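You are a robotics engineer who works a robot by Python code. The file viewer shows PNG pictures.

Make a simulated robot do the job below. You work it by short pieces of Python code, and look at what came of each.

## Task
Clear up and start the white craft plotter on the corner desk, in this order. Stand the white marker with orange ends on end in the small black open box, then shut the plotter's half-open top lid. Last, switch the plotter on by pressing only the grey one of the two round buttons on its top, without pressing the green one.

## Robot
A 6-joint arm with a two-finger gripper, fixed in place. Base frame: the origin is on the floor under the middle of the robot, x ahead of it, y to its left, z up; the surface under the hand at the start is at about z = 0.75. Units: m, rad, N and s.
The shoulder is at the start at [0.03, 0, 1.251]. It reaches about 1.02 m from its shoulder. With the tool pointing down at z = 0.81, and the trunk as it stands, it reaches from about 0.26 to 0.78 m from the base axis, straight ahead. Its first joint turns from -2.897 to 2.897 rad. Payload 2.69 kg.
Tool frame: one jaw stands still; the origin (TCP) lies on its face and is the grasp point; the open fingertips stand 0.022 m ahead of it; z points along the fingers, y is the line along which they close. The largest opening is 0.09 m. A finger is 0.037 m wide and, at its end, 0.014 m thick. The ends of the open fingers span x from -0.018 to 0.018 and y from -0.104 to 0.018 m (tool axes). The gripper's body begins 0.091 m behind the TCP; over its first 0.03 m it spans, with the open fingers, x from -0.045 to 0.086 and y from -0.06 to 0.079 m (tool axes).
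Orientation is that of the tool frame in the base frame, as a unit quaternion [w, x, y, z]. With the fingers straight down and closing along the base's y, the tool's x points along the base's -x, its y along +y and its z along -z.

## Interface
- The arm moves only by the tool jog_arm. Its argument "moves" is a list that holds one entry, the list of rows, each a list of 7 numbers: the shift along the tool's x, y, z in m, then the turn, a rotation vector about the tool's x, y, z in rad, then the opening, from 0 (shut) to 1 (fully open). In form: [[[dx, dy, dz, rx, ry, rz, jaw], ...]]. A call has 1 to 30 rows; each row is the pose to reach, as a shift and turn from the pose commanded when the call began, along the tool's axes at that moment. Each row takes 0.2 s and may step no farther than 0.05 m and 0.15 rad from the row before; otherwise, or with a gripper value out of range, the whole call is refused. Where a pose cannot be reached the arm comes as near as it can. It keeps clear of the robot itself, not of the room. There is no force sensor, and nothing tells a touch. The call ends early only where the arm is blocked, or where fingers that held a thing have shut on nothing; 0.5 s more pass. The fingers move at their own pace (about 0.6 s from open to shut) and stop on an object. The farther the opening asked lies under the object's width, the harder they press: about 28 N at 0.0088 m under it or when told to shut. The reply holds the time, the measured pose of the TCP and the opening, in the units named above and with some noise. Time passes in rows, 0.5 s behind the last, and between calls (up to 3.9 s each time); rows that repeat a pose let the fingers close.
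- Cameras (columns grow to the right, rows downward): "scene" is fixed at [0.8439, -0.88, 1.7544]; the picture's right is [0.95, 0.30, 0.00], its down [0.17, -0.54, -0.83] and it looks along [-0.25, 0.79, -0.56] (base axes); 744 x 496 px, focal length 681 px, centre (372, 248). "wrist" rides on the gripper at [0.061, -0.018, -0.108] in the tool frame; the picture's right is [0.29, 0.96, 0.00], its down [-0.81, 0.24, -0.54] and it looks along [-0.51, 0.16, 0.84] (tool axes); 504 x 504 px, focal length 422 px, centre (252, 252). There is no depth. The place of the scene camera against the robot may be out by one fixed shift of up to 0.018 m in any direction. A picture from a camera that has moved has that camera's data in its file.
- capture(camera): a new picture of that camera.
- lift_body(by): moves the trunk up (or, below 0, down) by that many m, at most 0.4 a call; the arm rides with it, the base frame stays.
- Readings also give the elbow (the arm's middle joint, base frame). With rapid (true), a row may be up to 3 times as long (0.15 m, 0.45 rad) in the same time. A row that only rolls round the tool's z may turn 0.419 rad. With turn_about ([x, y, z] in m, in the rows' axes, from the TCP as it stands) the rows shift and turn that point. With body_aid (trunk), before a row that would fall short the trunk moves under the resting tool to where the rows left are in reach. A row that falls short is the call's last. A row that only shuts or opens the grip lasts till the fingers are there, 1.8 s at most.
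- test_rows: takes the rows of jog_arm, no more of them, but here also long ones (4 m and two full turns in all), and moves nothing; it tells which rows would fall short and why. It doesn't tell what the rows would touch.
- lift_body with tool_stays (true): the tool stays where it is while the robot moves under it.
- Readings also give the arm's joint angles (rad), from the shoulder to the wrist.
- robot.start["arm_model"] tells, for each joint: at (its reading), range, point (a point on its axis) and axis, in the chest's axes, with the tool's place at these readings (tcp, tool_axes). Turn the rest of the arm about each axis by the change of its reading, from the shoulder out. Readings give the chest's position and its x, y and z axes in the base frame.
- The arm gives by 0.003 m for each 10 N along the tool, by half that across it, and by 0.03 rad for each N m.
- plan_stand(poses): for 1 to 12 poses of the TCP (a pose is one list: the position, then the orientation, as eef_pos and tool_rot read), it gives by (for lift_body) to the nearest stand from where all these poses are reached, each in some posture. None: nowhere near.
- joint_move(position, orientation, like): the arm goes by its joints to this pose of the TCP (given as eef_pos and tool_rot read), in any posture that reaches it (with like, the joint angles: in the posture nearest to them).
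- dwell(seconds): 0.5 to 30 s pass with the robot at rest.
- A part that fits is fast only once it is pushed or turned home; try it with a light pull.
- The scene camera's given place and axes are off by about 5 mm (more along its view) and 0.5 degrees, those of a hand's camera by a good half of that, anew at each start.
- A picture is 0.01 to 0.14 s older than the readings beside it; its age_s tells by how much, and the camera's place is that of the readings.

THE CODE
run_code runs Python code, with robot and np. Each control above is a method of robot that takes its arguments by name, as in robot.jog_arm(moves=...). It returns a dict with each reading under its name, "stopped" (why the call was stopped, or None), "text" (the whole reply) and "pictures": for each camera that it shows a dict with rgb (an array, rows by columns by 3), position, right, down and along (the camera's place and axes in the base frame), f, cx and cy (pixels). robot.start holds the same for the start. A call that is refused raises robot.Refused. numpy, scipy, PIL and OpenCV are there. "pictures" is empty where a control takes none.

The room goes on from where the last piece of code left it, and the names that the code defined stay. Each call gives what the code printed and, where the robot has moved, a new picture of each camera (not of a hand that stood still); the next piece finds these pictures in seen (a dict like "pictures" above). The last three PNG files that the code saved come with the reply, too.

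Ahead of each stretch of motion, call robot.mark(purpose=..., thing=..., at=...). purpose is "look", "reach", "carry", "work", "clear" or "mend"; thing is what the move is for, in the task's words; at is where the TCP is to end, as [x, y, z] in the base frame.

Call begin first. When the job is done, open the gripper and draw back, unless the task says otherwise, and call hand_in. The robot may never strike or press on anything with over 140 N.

Request:
begin()

```text
The code runs in /workdir/runs/start0.
clock: 0.0
eef_pos: [0.5778, -0.1755, 1.2543]
tool_rot: [-0.001, 0.0, 1.0, 0.0]
finger_gap: 0.09
joint angles: [0.311, 0.442, 0.0, 1.518, 0.0, 1.18, -0.311]
elbow: [0.2286, -0.0643, 1.6003]
trunk travel left (down, up): [-0.319, 0.221]
chest position: [0.0038, -0.0008, 1.2502]
chest axes: [[1.0, 0.0004, -0.003], [-0.0004, 1.0, 0.0009], [0.003, -0.0009, 1.0]]
at 0 s; pictures: scene, wrist
```

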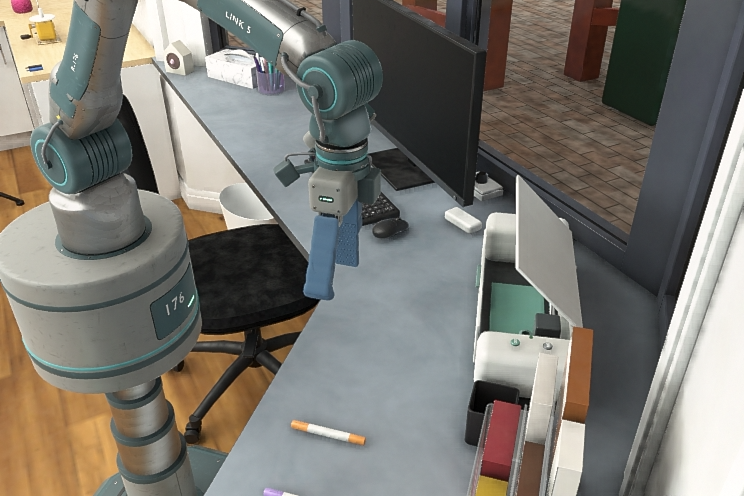

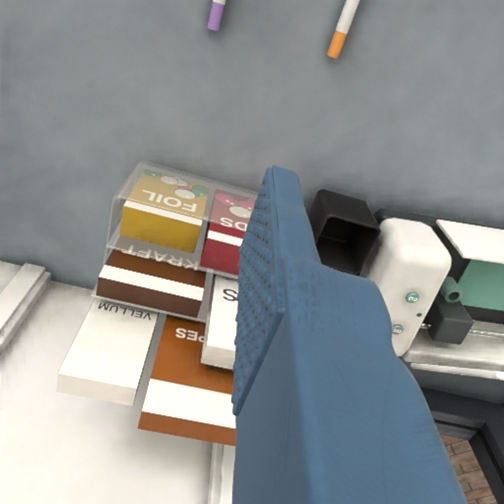

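```python
import numpy as np, cv2
from PIL import Image
from scipy.spatial.transform import Rotation as Rot
s=robot.start
print({k:v for k,v in s.items() if k not in('pictures',)})
for c,p in s['pictures'].items():
    print(c,{k:v for k,v in p.items() if k!='rgb'})
def crop(p,x0,y0,x1,y1,k,name,grid=True):
    im=p['rgb'] if isinstance(p,dict) else p
    im=np.ascontiguousarray(np.asarray(im)[y0:y1,x0:x1]).astype(np.uint8)
    im=cv2.resize(im,None,fx=k,fy=k,interpolation=cv2.INTER_CUBIC)
    if grid:
        st=10 if (x1-x0)<=130 else 20
        for x in range((x0//st+1)*st,x1,st):
            X=int((x-x0+.5)*k); cv2.line(im,(X,0),(X,8),(255,255,0),1); cv2.putText(im,str(x),(X-12,20),0,.38,(255,0,0),1)
        for y in range((y0//st+1)*st,y1,st):
            Y=int((y-y0+.5)*k); cv2.line(im,(0,Y),(8,Y),(255,255,0),1); cv2.putText(im,str(y),(10,Y+4),0,.38,(255,0,0),1)
    Image.fromarray(im).save(name)
S0=s['pictures']['scene'];W0=s['pictures']['wrist']
crop(S0,440,160,640,496,3,'a.png')
crop(W0,290,160,504,400,4,'b.png')
crop(S0,250,400,390,496,6,'c.png')
```

```text
{'stopped': None, 'text': 'clock: 0.0\neef_pos: [0.5778, -0.1755, 1.2543]\ntool_rot: [-0.001, 0.0, 1.0, 0.0]\nfinger_gap: 0.09\njoint angles: [0.311, 0.442, 0.0, 1.518, 0.0, 1.18, -0.311]\nelbow: [0.2286, -0.0643, 1.6003]\ntrunk travel left (down, up): [-0.319, 0.221]\nchest position: [0.0038, -0.0008, 1.2502]\nchest axes: [[1.0, 0.0004, -0.003], [-0.0004, 1.0, 0.0009], [0.003, -0.0009, 1.0]]', 'clock': 0.0, 'eef_pos': [0.5778, -0.1755, 1.2543], 'tool_rot': [-0.001, 0.0, 1.0, 0.0], 'finger_gap': 0.09, 'joint angles': [0.311, 0.442, 0.0, 1.518, 0.0, 1.18, -0.311], 'elbow': [0.2286, -0.0643, 1.6003], 'trunk travel left (down, up)': [-0.319, 0.221], 'chest position': [0.0038, -0.0008, 1.2502], 'chest axes': [[1.0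, 0.0004, -0.003], [-0.0004, 1.0, 0.0009], [0.003, -0.0009, 1.0]], 'arm_model': {'at': [0.31032, 0.44104, 0.0, 1.51861, 0.00052, 1.18002, -0.31102], 'range': [[-2.86234, 2.86234], [-1.46608, 2.05949], [0.0, 0.0], [0.03491, 2.56563], [-2.86234, 2.86234], [-2.00713, 2.00713], [-3.00197, 3.00197]], 'point': [[0.0268, 0.0009, -0.1724], [0.0263, 0.0011, 0.0008], [0.0754, -0.0147, 0.1109], [0.2242, -0.0624, 0.3513], [0.344, -0.1009, 0.3429], [0.5686, -0.1729, 0.2471], [0.569, -0.173, 0.1771]], 'axis': [[0.003, -0.0009, -1.0], [0.3054, 0.9522, 0.0001], [0.0, 0.0, 0.0], [0.3054, 0.9522, 0.0001], [0.8823, -0.2829, -0.3763], [0.3056, 0.9522, 0.0006], [0.0049, -0.001, -1.0]], 'slides': [False, False, False, False, False, False, False], 'tcp': [0.5698, -0.1731, 0.0091], 'tool_axes': [[-1.0, -0.0004, -0.0049], [-0.0004, 1.0, -0.001], [0.0049, -0.001, -1.0]]}}
scene {'position': array([ 0.8439, -0.88  ,  1.7544]), 'right': array([0.9538, 0.3006, 0.    ]), 'down': array([ 0.1689, -0.5359, -0.8272]), 'along': array([-0.2487,  0.789 , -0.5619]), 'f': 681.4, 'cx': 372.0, 'cy': 248.0, 'age_s': 0.041}
wrist {'position': array([ 0.5167, -0.1949,  1.3641]), 'right': array([-0.2884,  0.9576,  0.0023]), 'down': array([0.8092, 0.2423, 0.5352]), 'along': array([ 0.5119,  0.1563, -0.8447]), 'f': 422.5, 'cx': 252.0, 'cy': 252.0, 'age_s': 0.041}
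at 0 s; pictures: a.png, b.png, c.png
```

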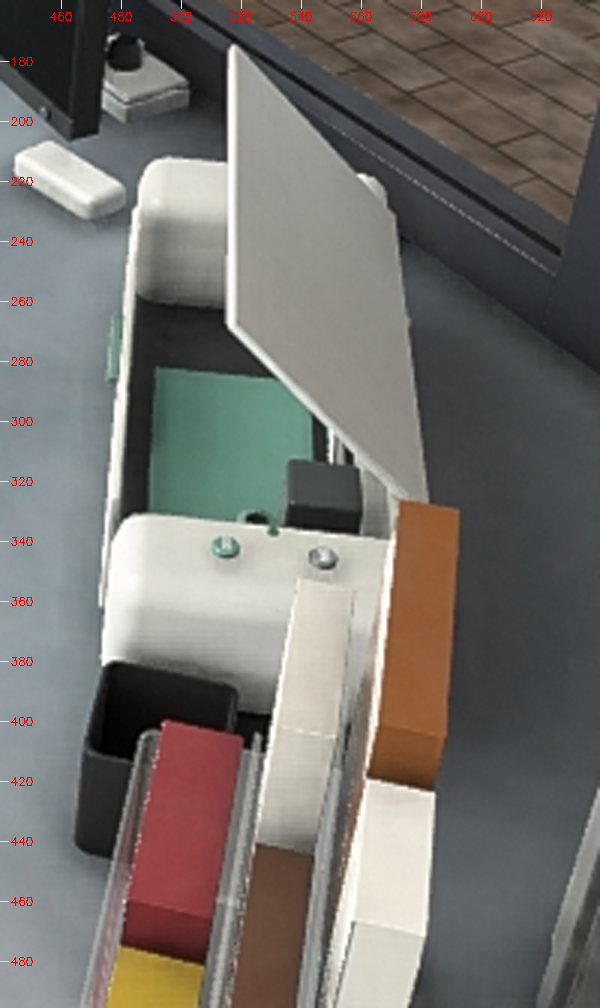

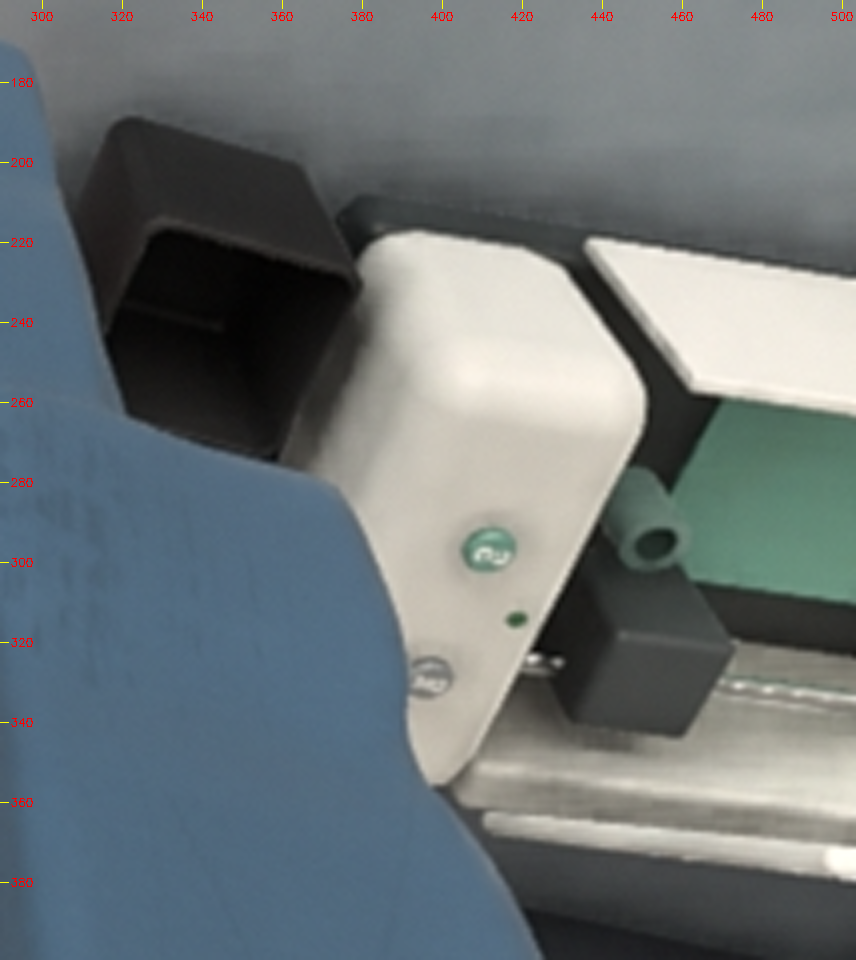

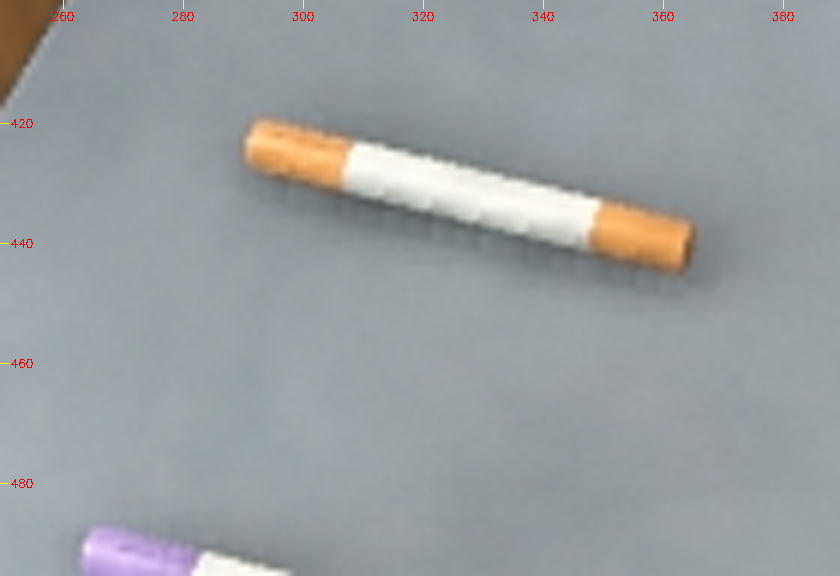

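```python
np.set_printoptions(precision=4,suppress=True,linewidth=160)
def ray(p,u,v):
    d=np.array(p['along'])+np.array(p['right'])*(u-p['cx'])/p['f']+np.array(p['down'])*(v-p['cy'])/p['f']
    return np.array(p['position']),d/np.linalg.norm(d)
def onz(p,u,v,z):
    o,d=ray(p,u,v); return o+d*(z-o[2])/d[2]
def tri(*obs):
    A=np.zeros((3,3));b=np.zeros(3);R=[]
    for p,u,v in obs:
        o,d=ray(p,u,v);M=np.eye(3)-np.outer(d,d);A+=M;b+=M@o;R.append((o,M))
    x=np.linalg.solve(A,b)
    return x,[round(float(np.linalg.norm(M@(x-o))),4) for o,M in R]
def proj(p,x):
    d=np.array(x)-np.array(p['position']);z=d@np.array(p['along'])
    return np.stack([p['cx']+p['f']*(d@np.array(p['right']))/z,p['cy']+p['f']*(d@np.array(p['down']))/z],-1)
for n,a,b in [('green',(515,342),(411.5,297)),('grey',(547,345.5),(397,329)),('led',(530.5,336.5),(418.5,314.3)),('mend',(364,441),(332,56)),('mb',(348.5,437),(340.5,33)),
 ('box front-right top',(467,410),(328,215)),('box front-left top',(475,381),(379,231)),('box fr bottom',(466,443),(320,189)),('door top',(473.5,361),(463,257))]:
    print(n,*tri((S0,*a),(W0,*b)))
for z in (.75,.757,.765):
    print(z,onz(S0,291.5,424,z),onz(S0,364,441,z),onz(W0,332,56,z))
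crop(W0,190,0,380,90,5,'a.png')
crop(W0,40,150,300,460,3,'b.png')
crop(S0,260,120,400,320,5,'c.png')
```

```text
green [0.8133 0.134  0.8798] [0.0053, 0.0053]
grey [0.8724 0.1395 0.8832] [0.0059, 0.0059]
led [0.8396 0.1593 0.8798] [0.0056, 0.0056]
mend [ 0.5671 -0.0614  0.7237] [0.0028, 0.0028]
mb [ 0.5369 -0.0621  0.7254] [0.0022, 0.0022]
box front-right top [ 0.7524 -0.009   0.8185] [0.0029, 0.0029]
box front-left top [0.754  0.0717 0.8174] [0.0054, 0.0054]
box fr bottom [ 0.7554 -0.005   0.723 ] [0.0006, 0.0006]
door top [0.7471 0.1919 0.7975] [0.0383, 0.0383]
0.75 [ 0.4324 -0.0834  0.75  ] [ 0.5764 -0.0806  0.75  ] [ 0.5627 -0.0683  0.75  ]
0.757 [ 0.4353 -0.089   0.757 ] [ 0.5783 -0.0862  0.757 ] [ 0.5622 -0.0698  0.757 ]
0.765 [ 0.4385 -0.0953  0.765 ] [ 0.5804 -0.0925  0.765 ] [ 0.5616 -0.0714  0.765 ]
at 0 s; pictures: a.png, b.png, c.png
```

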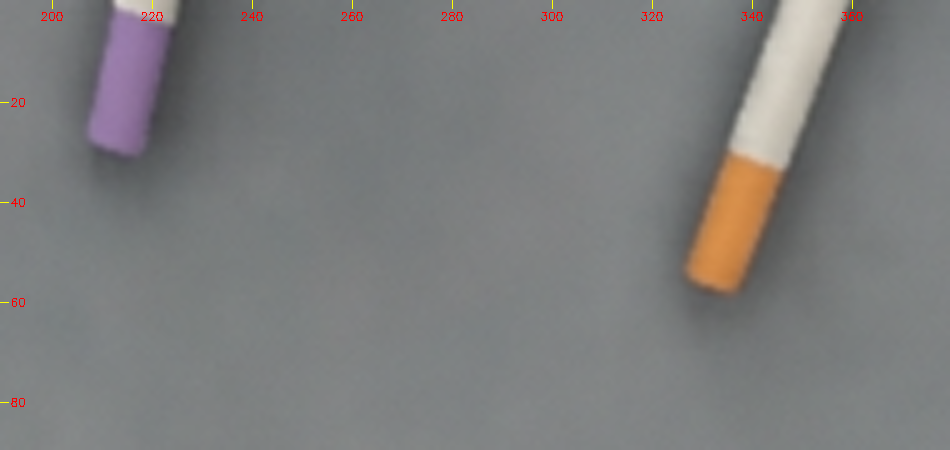

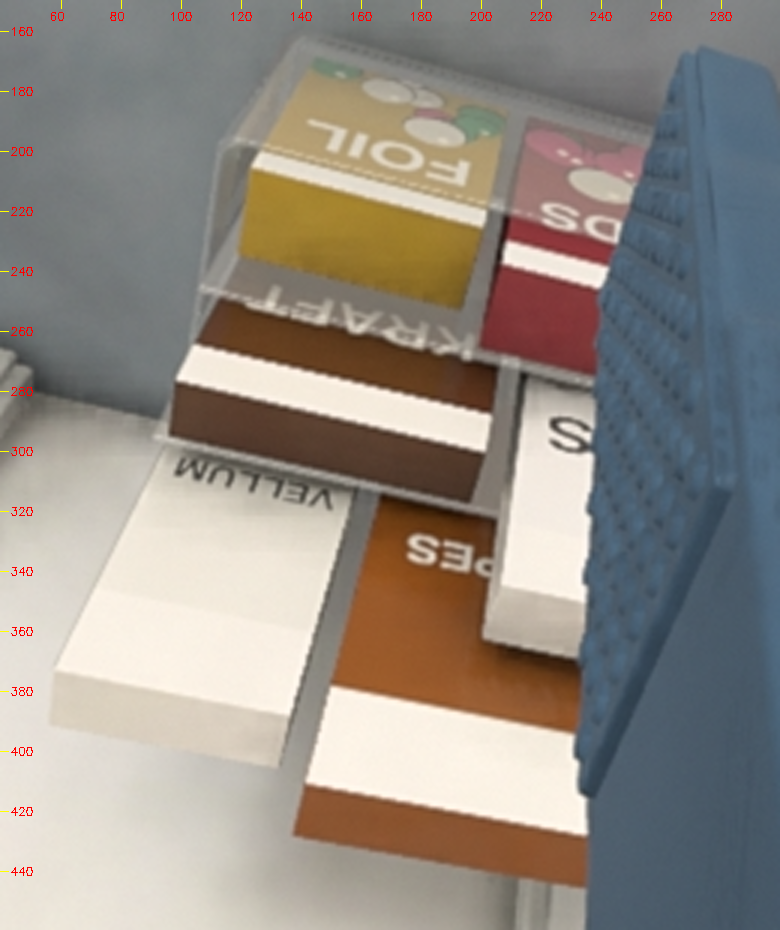

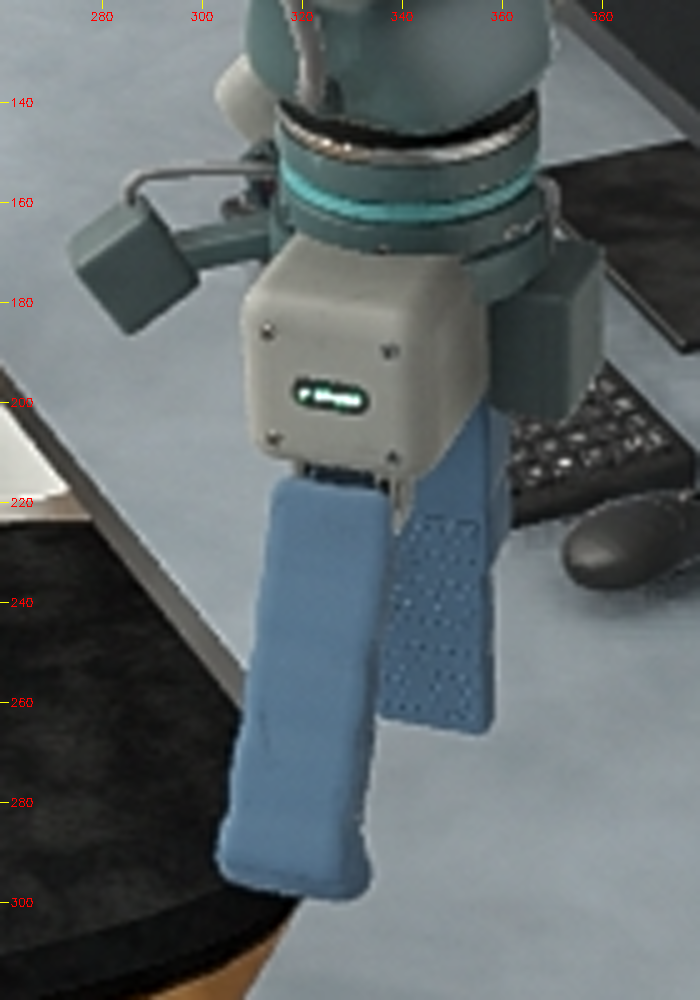

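```python
def Rq(q): return Rot.from_quat([q[1],q[2],q[3],q[0]]).as_matrix()
def qR(R):
    q=Rot.from_matrix(R).as_quat(); return [float(q[3]),float(q[0]),float(q[1]),float(q[2])]
P=np.array(s['eef_pos']);R=Rq(s['tool_rot'])
for t in [(.018,0,.022),(-.018,0,.022),(0,0,0),(.018,-.104,.022),(-.018,-.104,.022),(.018,-.09,.022),(.061,-.018,-.108),(.018,.014,.022)]:
    print(t,proj(S0,P+R@np.array(t)),proj(W0,P+R@np.array(t)))
def avg(cam,n=6):
    ps=[robot.capture(camera=cam)['pictures'][cam] for i in range(n)]
    p=dict(ps[-1]); p['rgb']=np.mean([q['rgb'] for q in ps],0).astype(np.uint8)
    for k in('position','right','down','along'): p[k]=np.mean([q[k] for q in ps],0)
    return p
r=robot.capture(camera='scene');print(r['text'])
S0=avg('scene');W0=avg('wrist')
print({k:v for k,v in W0.items() if k!='rgb'})
crop(S0,0,0,744,496,2,'a.png')
crop(W0,0,0,504,504,2,'b.png')
g=(255*(S0['rgb']/255.)**.55).astype(np.uint8)
crop(g,455,325,585,455,7,'c.png')
```

```text
(0.018, 0, 0.022) [328.1145 252.68  ] [270.1457 156.0253]
(-0.018, 0, 0.022) [353.3693 257.3185] [239.6534 246.8549]
(0, 0, 0) [340.283  241.3575] [254.3399 236.6299]
(0.018, -0.104, 0.022) [298.3902 298.4672] [-77.6943  54.4027]
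(-0.018, -0.104, 0.022) [325.8255 304.0572] [-65.3634 169.4399]
(0.018, -0.09, 0.022) [302.7263 291.7879] [-25.4842  69.656 ]
(0.061, -0.018, -0.108) [286.8086 168.1084] [544.66   180.7727]
(0.018, 0.014, 0.022) [331.7157 247.1328] [310.7377 167.8844]
taken
{'position': array([ 0.5167, -0.1949,  1.3641]), 'right': array([-0.2884,  0.9576,  0.0023]), 'down': array([0.8092, 0.2423, 0.5352]), 'along': array([ 0.5119,  0.1563, -0.8447]), 'f': 422.5, 'cx': 252.0, 'cy': 252.0, 'age_s': 0.041}
at 0 s; pictures: a.png, b.png, c.png
```

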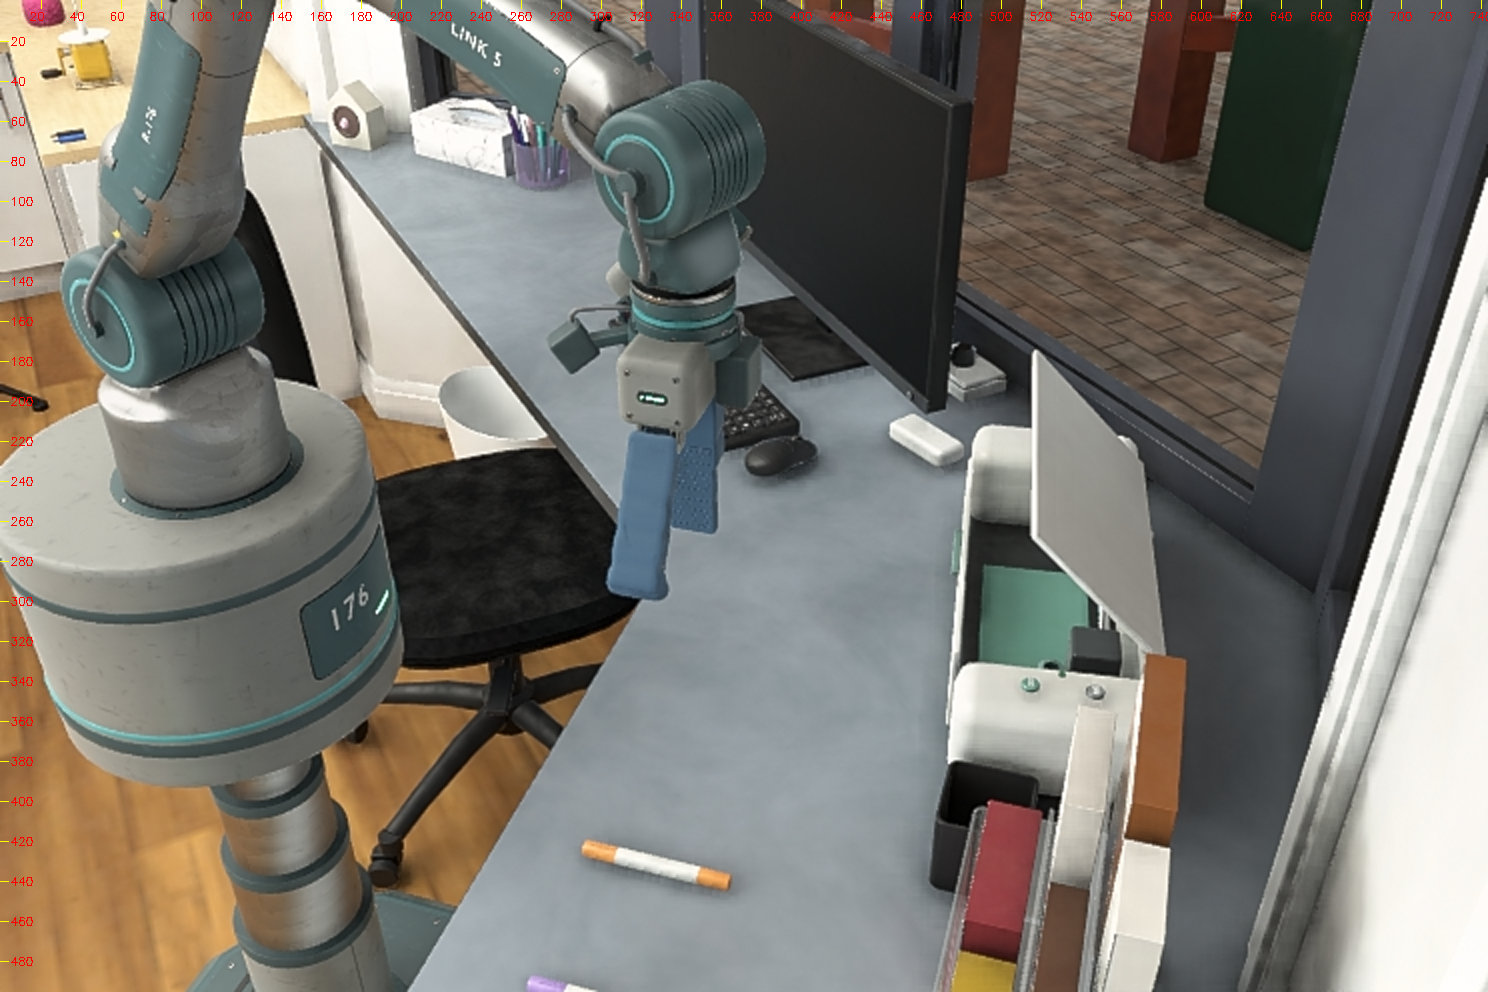

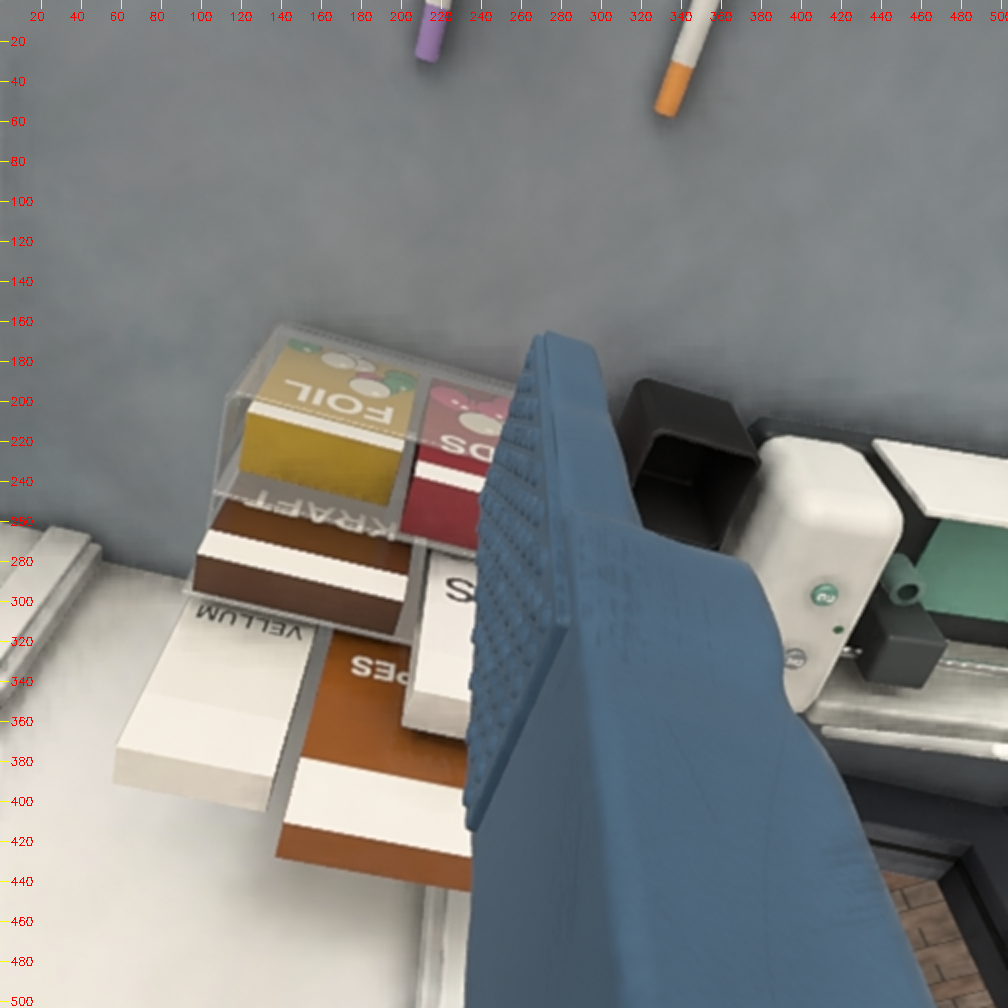

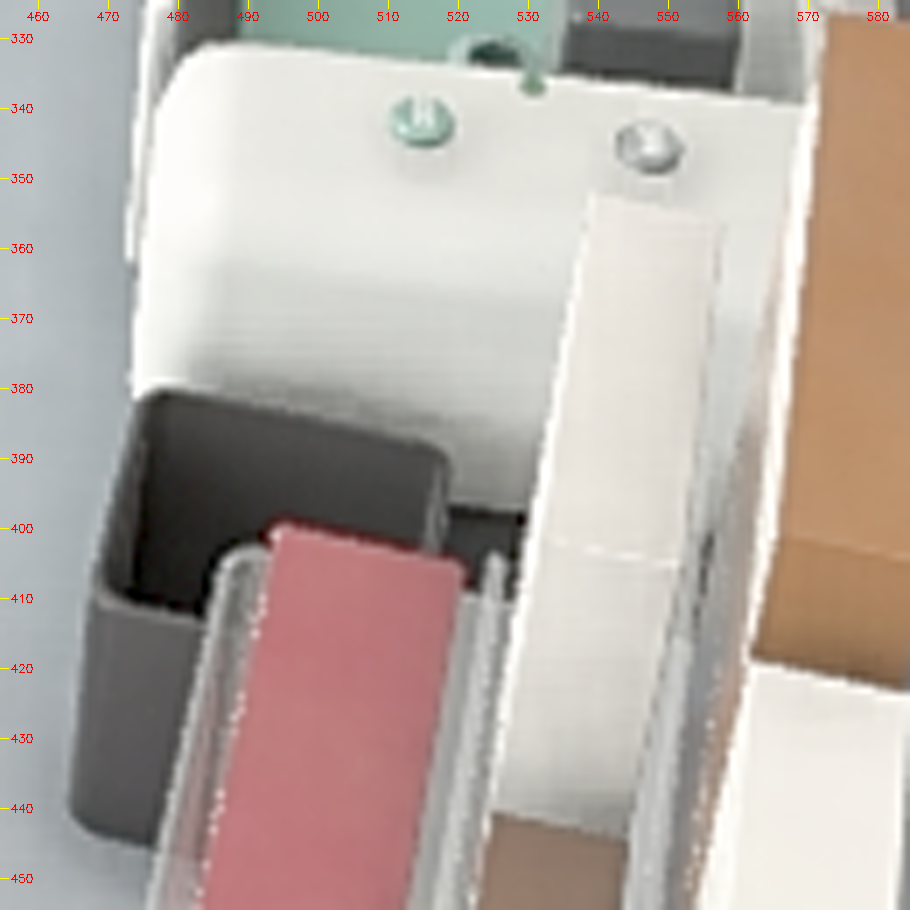

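```python
def fix(p,sh):
    q=dict(p);q['position']=np.array(p['position'])+sh;return q
SH=-.0067*S0['right']-.0125*S0['down']
pts=[('green',(515,341.5),(411.5,297)),('grey',(547,345.3),(397,329)),('led',(530.5,336.5),(418.5,314.3)),('mend',(364,441),(332,56)),('mb',(348.5,437),(341,32)),
 ('box front-right top',(468.5,409.5),(328,215)),('box front-left top',(475.5,381),(378,231)),('box fr bottom',(466,443),(320,189.5)),('box back-left top',(518,389.5),(358,273)),
 ('white pack top fr',(533,401.5),(203,347)),('white pack top br',(552,405),(201,362)),('orange top fr',(566,401),(142,411)),('orange top br',(588,405),(138,428)),('vellum fr',(558,467),(59,374)),('vellum br',(582,471),(57,390)),('carr fl',(535.5,313),(472,321)),('carr bl',(559,315),(460,343))]
for al in(-.012,0,.012):
  print(al)
  Sc=fix(S0,SH+al*S0['along'])
  for n,a,b in pts: print(' ',n,*tri((Sc,*a),(W0,*b)))
```

```text
-0.012
  green [0.8062 0.1266 0.8962] [0.0017, 0.0017]
  grey [0.8655 0.1338 0.897 ] [0.0022, 0.0022]
  led [0.8327 0.1524 0.8944] [0.0021, 0.0021]
  mend [ 0.5639 -0.0665  0.7428] [0.0007, 0.0007]
  mb [ 0.5333 -0.0667  0.7437] [0.0002, 0.0002]
  box front-right top [ 0.7477 -0.0125  0.8338] [0.0006, 0.0006]
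  box front-left top [0.7483 0.0633 0.8356] [0.0031, 0.0031]
  box fr bottom [ 0.7499 -0.0097  0.74  ] [0.0006, 0.0006]
  box back-left top [0.8277 0.0696 0.8308] [0.0023, 0.0023]
  white pack top fr [ 0.8534 -0.1491  1.0278] [0.0007, 0.0007]
  white pack top br [ 0.8804 -0.1452  1.0249] [0.0003, 0.0003]
  orange top fr [ 0.8943 -0.1963  1.0904] [0.001, 0.001]
  orange top br [ 0.9225 -0.1958  1.0909] [0.0007, 0.0007]
  vellum fr [ 0.8954 -0.2869  1.0646] [0.0011, 0.0011]
  vellum br [ 0.9231 -0.2866  1.0651] [0.0009, 0.0009]
  carr fl [0.8339 0.2507 0.8758] [0.0022, 0.0022]
  carr bl [0.8803 0.259  0.8753] [0.0019, 0.0019]
0
  green [0.8036 0.1237 0.9002] [0.0018, 0.0018]
  grey [0.8622 0.1307 0.9012] [0.0023, 0.0023]
  led [0.8299 0.1492 0.8985] [0.0022, 0.0022]
  mend [ 0.5638 -0.0674  0.7487] [0.0012, 0.0012]
  mb [ 0.5337 -0.0677  0.7497] [0.0008, 0.0008]
  box front-right top [ 0.7458 -0.014   0.8387] [0.0004, 0.0004]
  box front-left top [0.7464 0.0612 0.8402] [0.0029, 0.0029]
  box fr bottom [ 0.7479 -0.0114  0.7461] [0.0003, 0.0003]
  box back-left top [0.8248 0.0671 0.8357] [0.0023, 0.0023]
  white pack top fr [ 0.8502 -0.1495  1.031 ] [0.0007, 0.0007]
  white pack top br [ 0.8769 -0.1457  1.0282] [0.0003, 0.0003]
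  orange top fr [ 0.8906 -0.1963  1.093 ] [0.0011, 0.0011]
  orange top br [ 0.9183 -0.1959  1.0937] [0.0008, 0.0008]
  vellum fr [ 0.8915 -0.2859  1.0678] [0.001, 0.001]
  vellum br [ 0.9189 -0.2856  1.0683] [0.0009, 0.0009]
  carr fl [0.831  0.2467 0.88  ] [0.0024, 0.0024]
  carr bl [0.8769 0.2546 0.8797] [0.0021, 0.0021]
0.012
  green [0.8011 0.1209 0.9042] [0.0018, 0.0018]
  grey [0.8589 0.1276 0.9054] [0.0024, 0.0024]
  led [0.827  0.1461 0.9026] [0.0023, 0.0023]
  mend [ 0.5638 -0.0684  0.7547] [0.0017, 0.0017]
  mb [ 0.534  -0.0686  0.7556] [0.0013, 0.0013]
  box front-right top [ 0.7438 -0.0156  0.8436] [0.0003, 0.0003]
  box front-left top [0.7444 0.059  0.8449] [0.0028, 0.0028]
  box fr bottom [ 0.7458 -0.013   0.7521] [0.0, 0.0]
  box back-left top [0.822  0.0647 0.8407] [0.0022, 0.0022]
  white pack top fr [ 0.847  -0.15    1.0343] [0.0007, 0.0007]
  white pack top br [ 0.8733 -0.1462  1.0315] [0.0003, 0.0003]
  orange top fr [ 0.8868 -0.1963  1.0957] [0.0011, 0.0011]
  orange top br [ 0.9142 -0.1959  1.0964] [0.0008, 0.0008]
  vellum fr [ 0.8877 -0.2849  1.0709] [0.0009, 0.0009]
  vellum br [ 0.9147 -0.2846  1.0714] [0.001, 0.001]
  carr fl [0.8281 0.2426 0.8842] [0.0026, 0.0026]
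  carr bl [0.8735 0.2503 0.884 ] [0.0023, 0.0023]
at 0 s; pictures: none, as the robot has not moved
```

```python
from scipy.spatial.transform import Slerp
from scipy.optimize import least_squares
from scipy.interpolate import PchipInterpolator
AM=s['arm_model']; last=s
def fk(q,st=None,full=False):
    st=st or last
    T=np.eye(4);pts=[]
    for i in range(7):
        a=np.array(AM['axis'][i]);p=np.array(AM['point'][i])
        pts.append(T[:3,:3]@p+T[:3,3])
        if np.linalg.norm(a)<.5: continue
        Ri=Rot.from_rotvec(a/np.linalg.norm(a)*(q[i]-AM['at'][i])).as_matrix()
        M=np.eye(4);M[:3,:3]=Ri;M[:3,3]=p-Ri@p;T=T@M
    C=np.array(st['chest axes']).T;c=np.array(st['chest position'])
    p=C@(T[:3,:3]@np.array(AM['tcp'])+T[:3,3])+c;R=C@T[:3,:3]@np.array(AM['tool_axes']).T
    if full: return p,R,[C@x+c for x in pts]
    return p,R
def ik(p,R,q0):
    q0=np.array(q0,float)
    def f(q):
        a,B=fk(q);return np.r_[a-p,.3*Rot.from_matrix(B@R.T).as_rotvec(),1e-3*(q-q0)]
    r=least_squares(f,q0);return r.x,np.linalg.norm(r.fun[:6])
D=np.diag([-1.,1,-1])
def Rt(pitch,yaw=0,roll=0):
    # pitch: degrees below the horizontal (90 straight down, >90 leaning back to the robot)
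    return Rot.from_euler('z',yaw,degrees=True).as_matrix()@Rot.from_euler('y',pitch-90,degrees=True).as_matrix()@D@Rot.from_euler('z',roll,degrees=True).as_matrix()
CMD=[np.array(s['eef_pos']),Rq(s['tool_rot']),1.0]
def rows_of(poses):
    p0,R0,_=CMD
    return [[float(v) for v in (*(R0.T@(p-p0)),*Rot.from_matrix(R0.T@R).as_rotvec(),j)] for p,R,j in poses]
def path(wps,v=.04,w=.125,nmin=2,start=None):
    W=[tuple(start or CMD)]+[(np.array(p,float),R,j) for p,R,j in wps]
    d=[max(np.linalg.norm(b[0]-a[0])/v,Rot.from_matrix(a[1].T@b[1]).magnitude()/w,1e-3) for a,b in zip(W,W[1:])]
    t=np.r_[0,np.cumsum(d)]
    Pp=PchipInterpolator(t,np.array([x[0] for x in W]));Sl=Slerp(t,Rot.from_matrix([x[1] for x in W]))
    tt=np.linspace(0,t[-1],400);pp=Pp(tt);rr=Sl(np.clip(tt,0,t[-1]))
    ds=np.maximum(np.maximum(np.linalg.norm(np.diff(pp,axis=0),axis=1)/v,(rr[:-1].inv()*rr[1:]).magnitude()/w),1e-9);ss=np.r_[0,np.cumsum(ds)]
    n=nmin
    while True:
        k=np.arange(n);sp=np.minimum(1,np.minimum((k+1)/2.5,(n-k)/3.))
        if sp.sum()>=ss[-1]: break
        n+=1
    u=np.clip(np.interp(np.cumsum(sp)/sp.sum()*ss[-1],ss,tt),0,t[-1])
    return [(Pp(x),Sl(x).as_matrix(),float(np.interp(x,t,[y[2] for y in W]))) for x in u]
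def show(poses,q=None):
    q=last['joint angles'] if q is None else q
    for p,R,j in poses:
        q,e=ik(p,R,q);print(p,R[:,2].round(2),round(j,2),q.round(2),round(e,4))
    return q
def test(poses): print(robot.test_rows(moves=[rows_of(poses)])['text'])
def go(poses,**k):
    global last,CMD
    r=robot.jog_arm(moves=[rows_of(poses)],**k);last=r
    CMD=[np.array(poses[-1][0]),poses[-1][1],poses[-1][2]]
    print(r['text']);print('stopped',r['stopped'],'err',np.array(r['eef_pos'])-CMD[0],Rot.from_matrix(Rq(r['tool_rot'])@CMD[1].T).as_rotvec())
    return r
Sc=fix(S0,SH+.008*S0['along'])
for z in(.75,.755,.76): print(onz(Sc,291.5,424,z),onz(Sc,364,441,z),onz(W0,332,56,z))
pre=path([((.55,-.052,.875),Rt(110,1),.5)])
q=show(pre);test(pre)
for p,R in [((.55,-.057,.775),Rt(110,1)),((.62,-.03,.97),Rt(70,-3)),((.78,.03,1.0),Rt(22,2)),((.78,.03,.88),Rt(22,2))]:
    q,e=ik(np.array(p),R,q);print(q,e,fk(q,full=True)[2][5])
```

```text
[ 0.4195 -0.0678  0.75  ] [ 0.5643 -0.065   0.75  ] [ 0.5627 -0.0683  0.75  ]
[ 0.4215 -0.0718  0.755 ] [ 0.5657 -0.0689  0.755 ] [ 0.5624 -0.0693  0.755 ]
[ 0.4236 -0.0757  0.76  ] [ 0.567  -0.0729  0.76  ] [ 0.562  -0.0704  0.76  ]
[ 0.5767 -0.1707  1.2394] [-0.02 -0.   -1.  ] 0.98 [ 0.3   0.47 -0.    1.52 -0.01  1.16 -0.3 ] 0.0
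[ 0.5745 -0.161   1.2097] [-0.04 -0.   -1.  ] 0.94 [ 0.28  0.5  -0.    1.56 -0.01  1.12 -0.28] 0.0
[ 0.5718 -0.1489  1.1725] [-0.08 -0.   -1.  ] 0.89 [ 0.26  0.54 -0.    1.6  -0.02  1.08 -0.25] 0.0
[ 0.5691 -0.1368  1.1353] [-0.11 -0.   -0.99] 0.84 [ 0.24  0.59 -0.    1.63 -0.03  1.03 -0.23] 0.0
[ 0.5664 -0.1246  1.0981] [-0.14 -0.   -0.99] 0.79 [ 0.22  0.65 -0.    1.64 -0.04  0.99 -0.2 ] 0.0
[ 0.5636 -0.1125  1.0609] [-0.18 -0.   -0.98] 0.75 [ 0.19  0.71 -0.    1.65 -0.04  0.96 -0.17] 0.0
[ 0.5609 -0.1004  1.0237] [-0.21 -0.   -0.98] 0.7 [ 0.17  0.78 -0.    1.64 -0.05  0.93 -0.15] 0.0
[ 0.5582 -0.0883  0.9866] [-0.24 -0.   -0.97] 0.65 [ 0.15  0.85 -0.    1.63 -0.05  0.91 -0.12] 0.0
[ 0.5555 -0.0762  0.9494] [-0.28 -0.   -0.96] 0.6 [ 0.13  0.93 -0.    1.6  -0.05  0.89 -0.1 ] 0.0
[ 0.5527 -0.0641  0.9122] [-0.31 -0.01 -0.95] 0.55 [ 0.11  1.01 -0.    1.56 -0.05  0.88 -0.08] 0.0
[ 0.5509 -0.056   0.8874] [-0.33 -0.01 -0.94] 0.52 [ 0.09  1.07 -0.    1.53 -0.05  0.88 -0.07] 0.0
[ 0.55  -0.052  0.875] [-0.34 -0.01 -0.94] 0.5 [ 0.08  1.1  -0.    1.51 -0.05  0.88 -0.07] 0.0
every row is in reach
[ 0.0931  1.3119 -0.      1.3695 -0.0521  0.8079 -0.0677] 1.151812335922526e-06 [ 0.6314 -0.0556  0.9987]
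[ 0.0516  0.7722  0.      1.9209 -0.0039  0.0993  0.0048] 6.769341886879389e-06 [ 0.5387 -0.0258  1.1936]
[-0.0411  1.0228  0.      1.7761  0.0081 -0.8442 -0.003 ] 5.447687232455705e-06 [0.5595 0.0222 1.0891]
[-0.0411  1.2961  0.      1.6017  0.0074 -0.9431 -0.002 ] 1.474352453624572e-06 [0.5594 0.0222 0.9691]
at 0 s; pictures: scene, wrist
```

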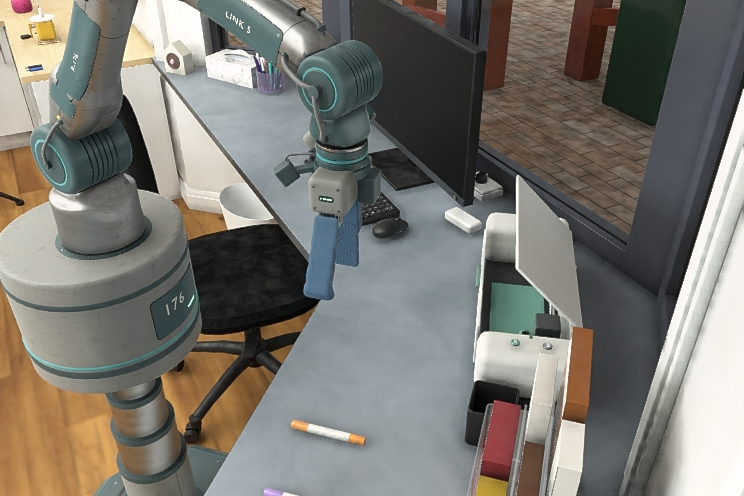

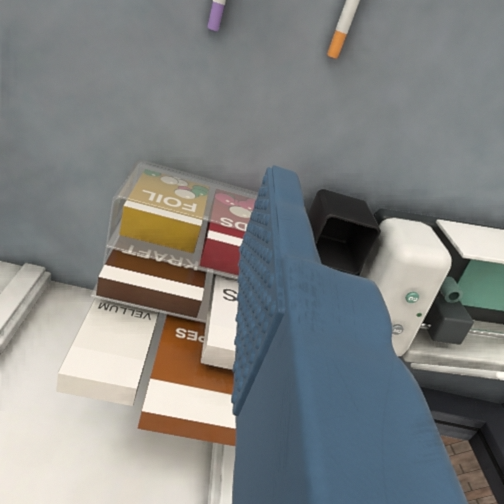

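```python
robot.mark(purpose='reach',thing='white marker with orange ends',at=[.54,-.058,.775])
r=go(path([((.545,-.055,.845),Rt(110,1),.5)]))
S1=avg('scene',3);W1=avg('wrist',3);st1=last
crop(S1,290,270,450,460,5,'a.png');crop(W1,0,0,504,504,2,'b.png')
```

```text
clock: 4.0
eef_pos: [0.5459, -0.0521, 0.85]
tool_rot: [-0.175, -0.009, 0.985, -0.003]
finger_gap: 0.0462
joint angles: [0.084, 1.131, 0.0, 1.518, -0.049, 0.836, -0.065]
elbow: [0.4113, -0.0319, 1.3888]
joints allow a turn about the tool's z of: [2.967, -2.793]
trunk travel left (down, up): [-0.319, 0.221]
chest position: [0.0046, -0.0002, 1.2506]
chest axes: [[1.0, 0.0, -0.0039], [0.0, 1.0, 0.0003], [0.0039, -0.0003, 1.0]]
stopped None err [0.0009 0.0029 0.005 ] [-0.0028  0.0026  0.0013]
at 4 s; pictures: scene, wrist, a.png, b.png
```

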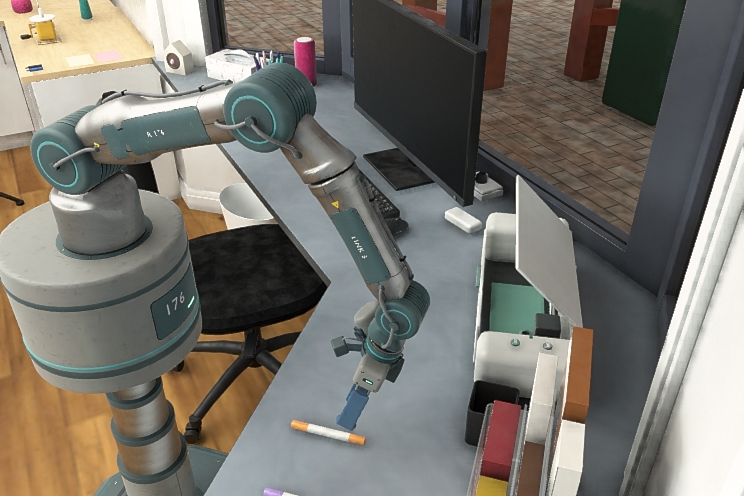

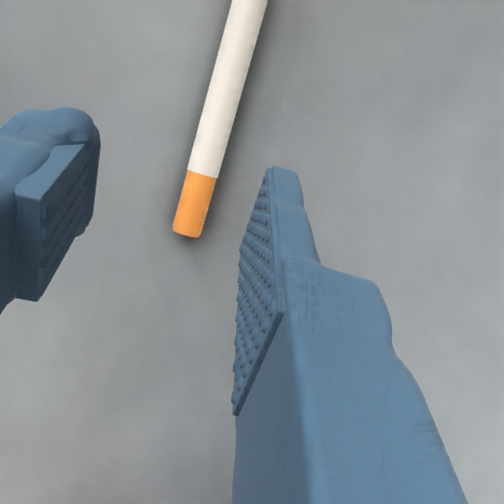

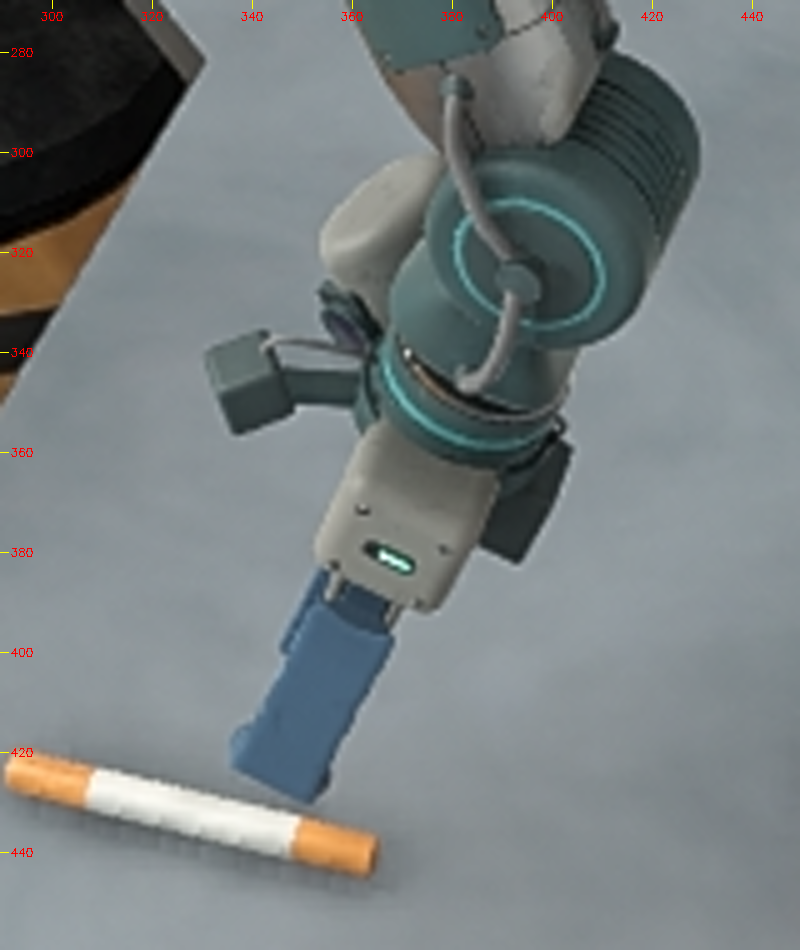

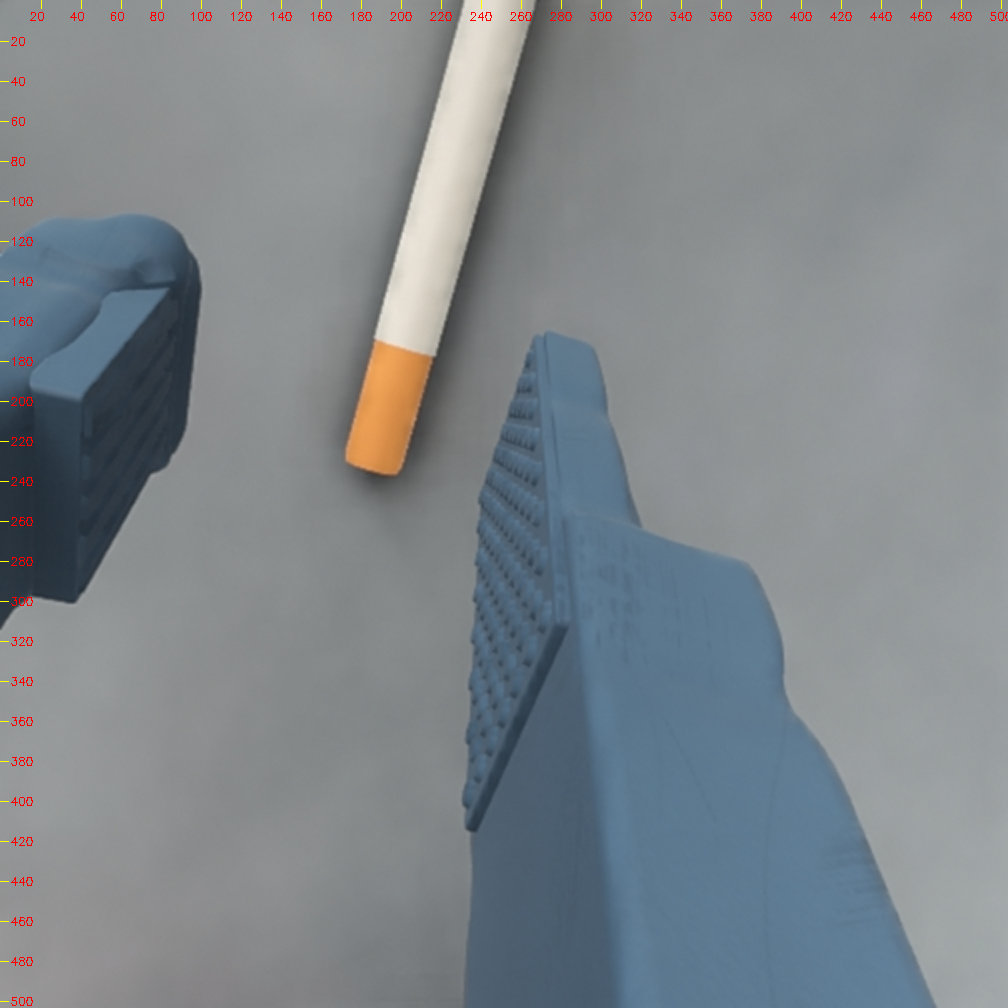

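```python
P=np.array(last['eef_pos']);R=Rq(last['tool_rot'])
def intool(p,st):
    P=np.array(st['eef_pos']);R=Rq(st['tool_rot']);q=dict(p);q['position']=R.T@(p['position']-P)
    for k in('right','down','along'):q[k]=R.T@p[k]
    return q
WT=intool(W1,st1);print({k:v for k,v in WT.items() if k!='rgb'});print(intool(W0,s)['position'])
print('fk',fk(last['joint angles'])[0],fk(s['joint angles'],s)[0])
def onax(p,u,v,ax,val):
    o,d=ray(p,u,v);return o+d*(val-o[ax])/d[ax]
for hw in(.013,.015,.017):
    print(hw,'mov',onax(WT,84,144,0,hw),onax(WT,40,199,0,hw),onax(WT,38,300,0,-hw),onax(WT,75,237,0,-hw),'tip',onax(WT,99,133,0,hw),onax(WT,90,222,0,-hw))
    print('   fix',onax(WT,268,168,0,hw),onax(WT,277,312,0,hw),onax(WT,233,413,0,-hw),onax(WT,240,250,0,-hw))
print('fixed y0',onax(WT,268,168,1,0),onax(WT,277,312,1,0),onax(WT,233,413,1,0),onax(WT,240,250,1,0))
print('mb',tri((W1,202,173.5),(W0,341,32)),tri((W1,202,173.5),(Sc,348.5,437)))
print('mend',tri((W1,186.5,233),(W0,332,55.5)),tri((W1,186.5,233),(Sc,364,441)))
for z in(.75,.755,.76): print(z,onz(W1,186.5,233,z),onz(W1,187,169,z),onz(W1,217,178,z),onz(W1,231,0,z),onz(W1,267,0,z))
for t in [(.018,0,.022),(-.018,0,.022),(.018,-.06,.018),(-.018,-.06,.018),(.061,-.018,-.108)]:
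    print(t,proj(Sc,P+R@np.array(t)))
crop(W1,0,90,130,320,5,'a.png')
```

```text
{'position': array([ 0.0605, -0.0182, -0.1061]), 'right': array([ 0.2892,  0.9572, -0.0001]), 'down': array([-0.8072,  0.2439, -0.5374]), 'along': array([-0.5145,  0.1556,  0.8433]), 'f': 422.5, 'cx': 252.0, 'cy': 252.0, 'age_s': 0.046}
[ 0.0613 -0.0194 -0.1097]
fk [ 0.5437 -0.0512  0.8526] [ 0.5738 -0.1742  1.2571]
0.013 mov [ 0.013  -0.0504  0.004 ] [ 0.013  -0.0484 -0.0286] [-0.013  -0.0476 -0.0297] [-0.013  -0.0489 -0.0017] tip [ 0.013  -0.0496  0.0144] [-0.013  -0.0477  0.0079]
   fix [0.013  0.0017 0.0254] [ 0.013   0.001  -0.0466] [-0.013  -0.0001 -0.0499] [-0.013  -0.0001  0.0137]
0.015 mov [ 0.015  -0.0491 -0.0007] [ 0.015  -0.0471 -0.0319] [-0.015  -0.0484 -0.0276] [-0.015  -0.0498  0.0012] tip [ 0.015  -0.0483  0.0094] [-0.015  -0.0486  0.011 ]
   fix [0.015  0.0009 0.0199] [ 0.015   0.0002 -0.0491] [-0.015   0.0004 -0.0484] [-0.015   0.0004  0.017 ]
0.017 mov [ 0.017  -0.0477 -0.0053] [ 0.017  -0.0458 -0.0352] [-0.017  -0.0492 -0.0256] [-0.017  -0.0506  0.004 ] tip [ 0.017  -0.047   0.0043] [-0.017  -0.0494  0.0141]
   fix [0.017  0.     0.0144] [ 0.017  -0.0006 -0.0516] [-0.017   0.0009 -0.0469] [-0.017   0.0008  0.0202]
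fixed y0 [0.017  0.     0.0142] [ 0.0155  0.     -0.0497] [-0.0133  0.     -0.0497] [-0.0135  0.      0.0146]
mb (array([ 0.5342, -0.0714,  0.7671]), [0.0017, 0.0017]) (array([ 0.5362, -0.0713,  0.7583]), [0.0, 0.0])
mend (array([ 0.5624, -0.0719,  0.7721]), [0.0022, 0.0022]) (array([ 0.5668, -0.0711,  0.758 ]), [0.0004, 0.0004])
0.75 [ 0.5686 -0.0709  0.75  ] [ 0.5367 -0.0792  0.75  ] [ 0.5367 -0.0634  0.75  ] [ 0.4553 -0.0797  0.75  ] [ 0.4498 -0.0635  0.75  ]
0.755 [ 0.5677 -0.0709  0.755 ] [ 0.5364 -0.079   0.755 ] [ 0.5364 -0.0636  0.755 ] [ 0.4569 -0.0795  0.755 ] [ 0.4515 -0.0637  0.755 ]
0.76 [ 0.5667 -0.0709  0.76  ] [ 0.5362 -0.0788  0.76  ] [ 0.5362 -0.0637  0.76  ] [ 0.4585 -0.0793  0.76  ] [ 0.4533 -0.0638  0.76  ]
(0.018, 0, 0.022) [343.37   398.7945]
(-0.018, 0, 0.022) [361.1527 407.5057]
(0.018, -0.06, 0.018) [333.2218 421.9057]
(-0.018, -0.06, 0.018) [351.7453 431.0025]
(0.061, -0.018, -0.108) [340.6373 349.7655]
at 4 s; pictures: a.png
```

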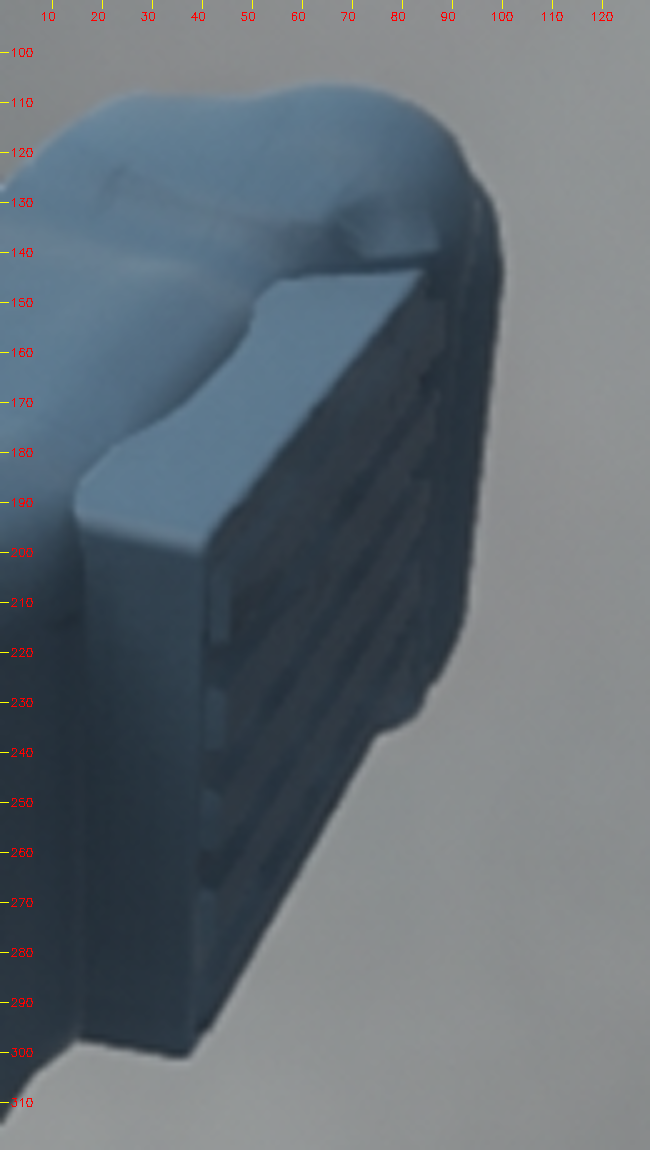

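```python
r=robot.capture(camera='wrist');print([k for k in r])
CO=np.array([.061,-.018,-.108])
Pc=W1['position']-R@CO;print(Pc,P)
CMD[0]=(Pc+P)/2
robot.mark(purpose='reach',thing='white marker with orange ends',at=[.551,-.0605,.777])
r=go(path([((.551,-.0595,.80),Rt(100,.4),.42),((.551,-.0605,.777),Rt(99,.4),.38)],v=.022,w=.08))
S2=avg('scene',3);W2=avg('wrist',3);st2=last
print(W2['position']-Rq(last['tool_rot'])@CO)
crop(S2,280,350,410,470,7,'a.png');crop(W2,0,0,504,504,2,'b.png')
```

```text
['stopped', 'text', 'taken', 'pictures']
[ 0.5457 -0.0523  0.848 ] [ 0.5459 -0.0521  0.85  ]
clock: 5.6
eef_pos: [0.5484, -0.0625, 0.7757]
tool_rot: [-0.08, -0.003, 0.997, 0.0]
finger_gap: 0.035
joint angles: [0.112, 1.218, 0.0, 1.585, -0.038, 0.496, -0.082]
elbow: [0.4225, -0.0438, 1.3515]
joints allow a turn about the tool's z of: [2.967, -2.793]
trunk travel left (down, up): [-0.319, 0.221]
chest position: [0.0046, -0.0004, 1.2506]
chest axes: [[1.0, 0.0, -0.0038], [0.0, 1.0, 0.0004], [0.0038, -0.0004, 1.0]]
stopped None err [-0.0026 -0.002  -0.0013] [ 0.0005  0.0031 -0.001 ]
[ 0.5486 -0.0626  0.7759]
at 6 s; pictures: scene, wrist, a.png, b.png
```

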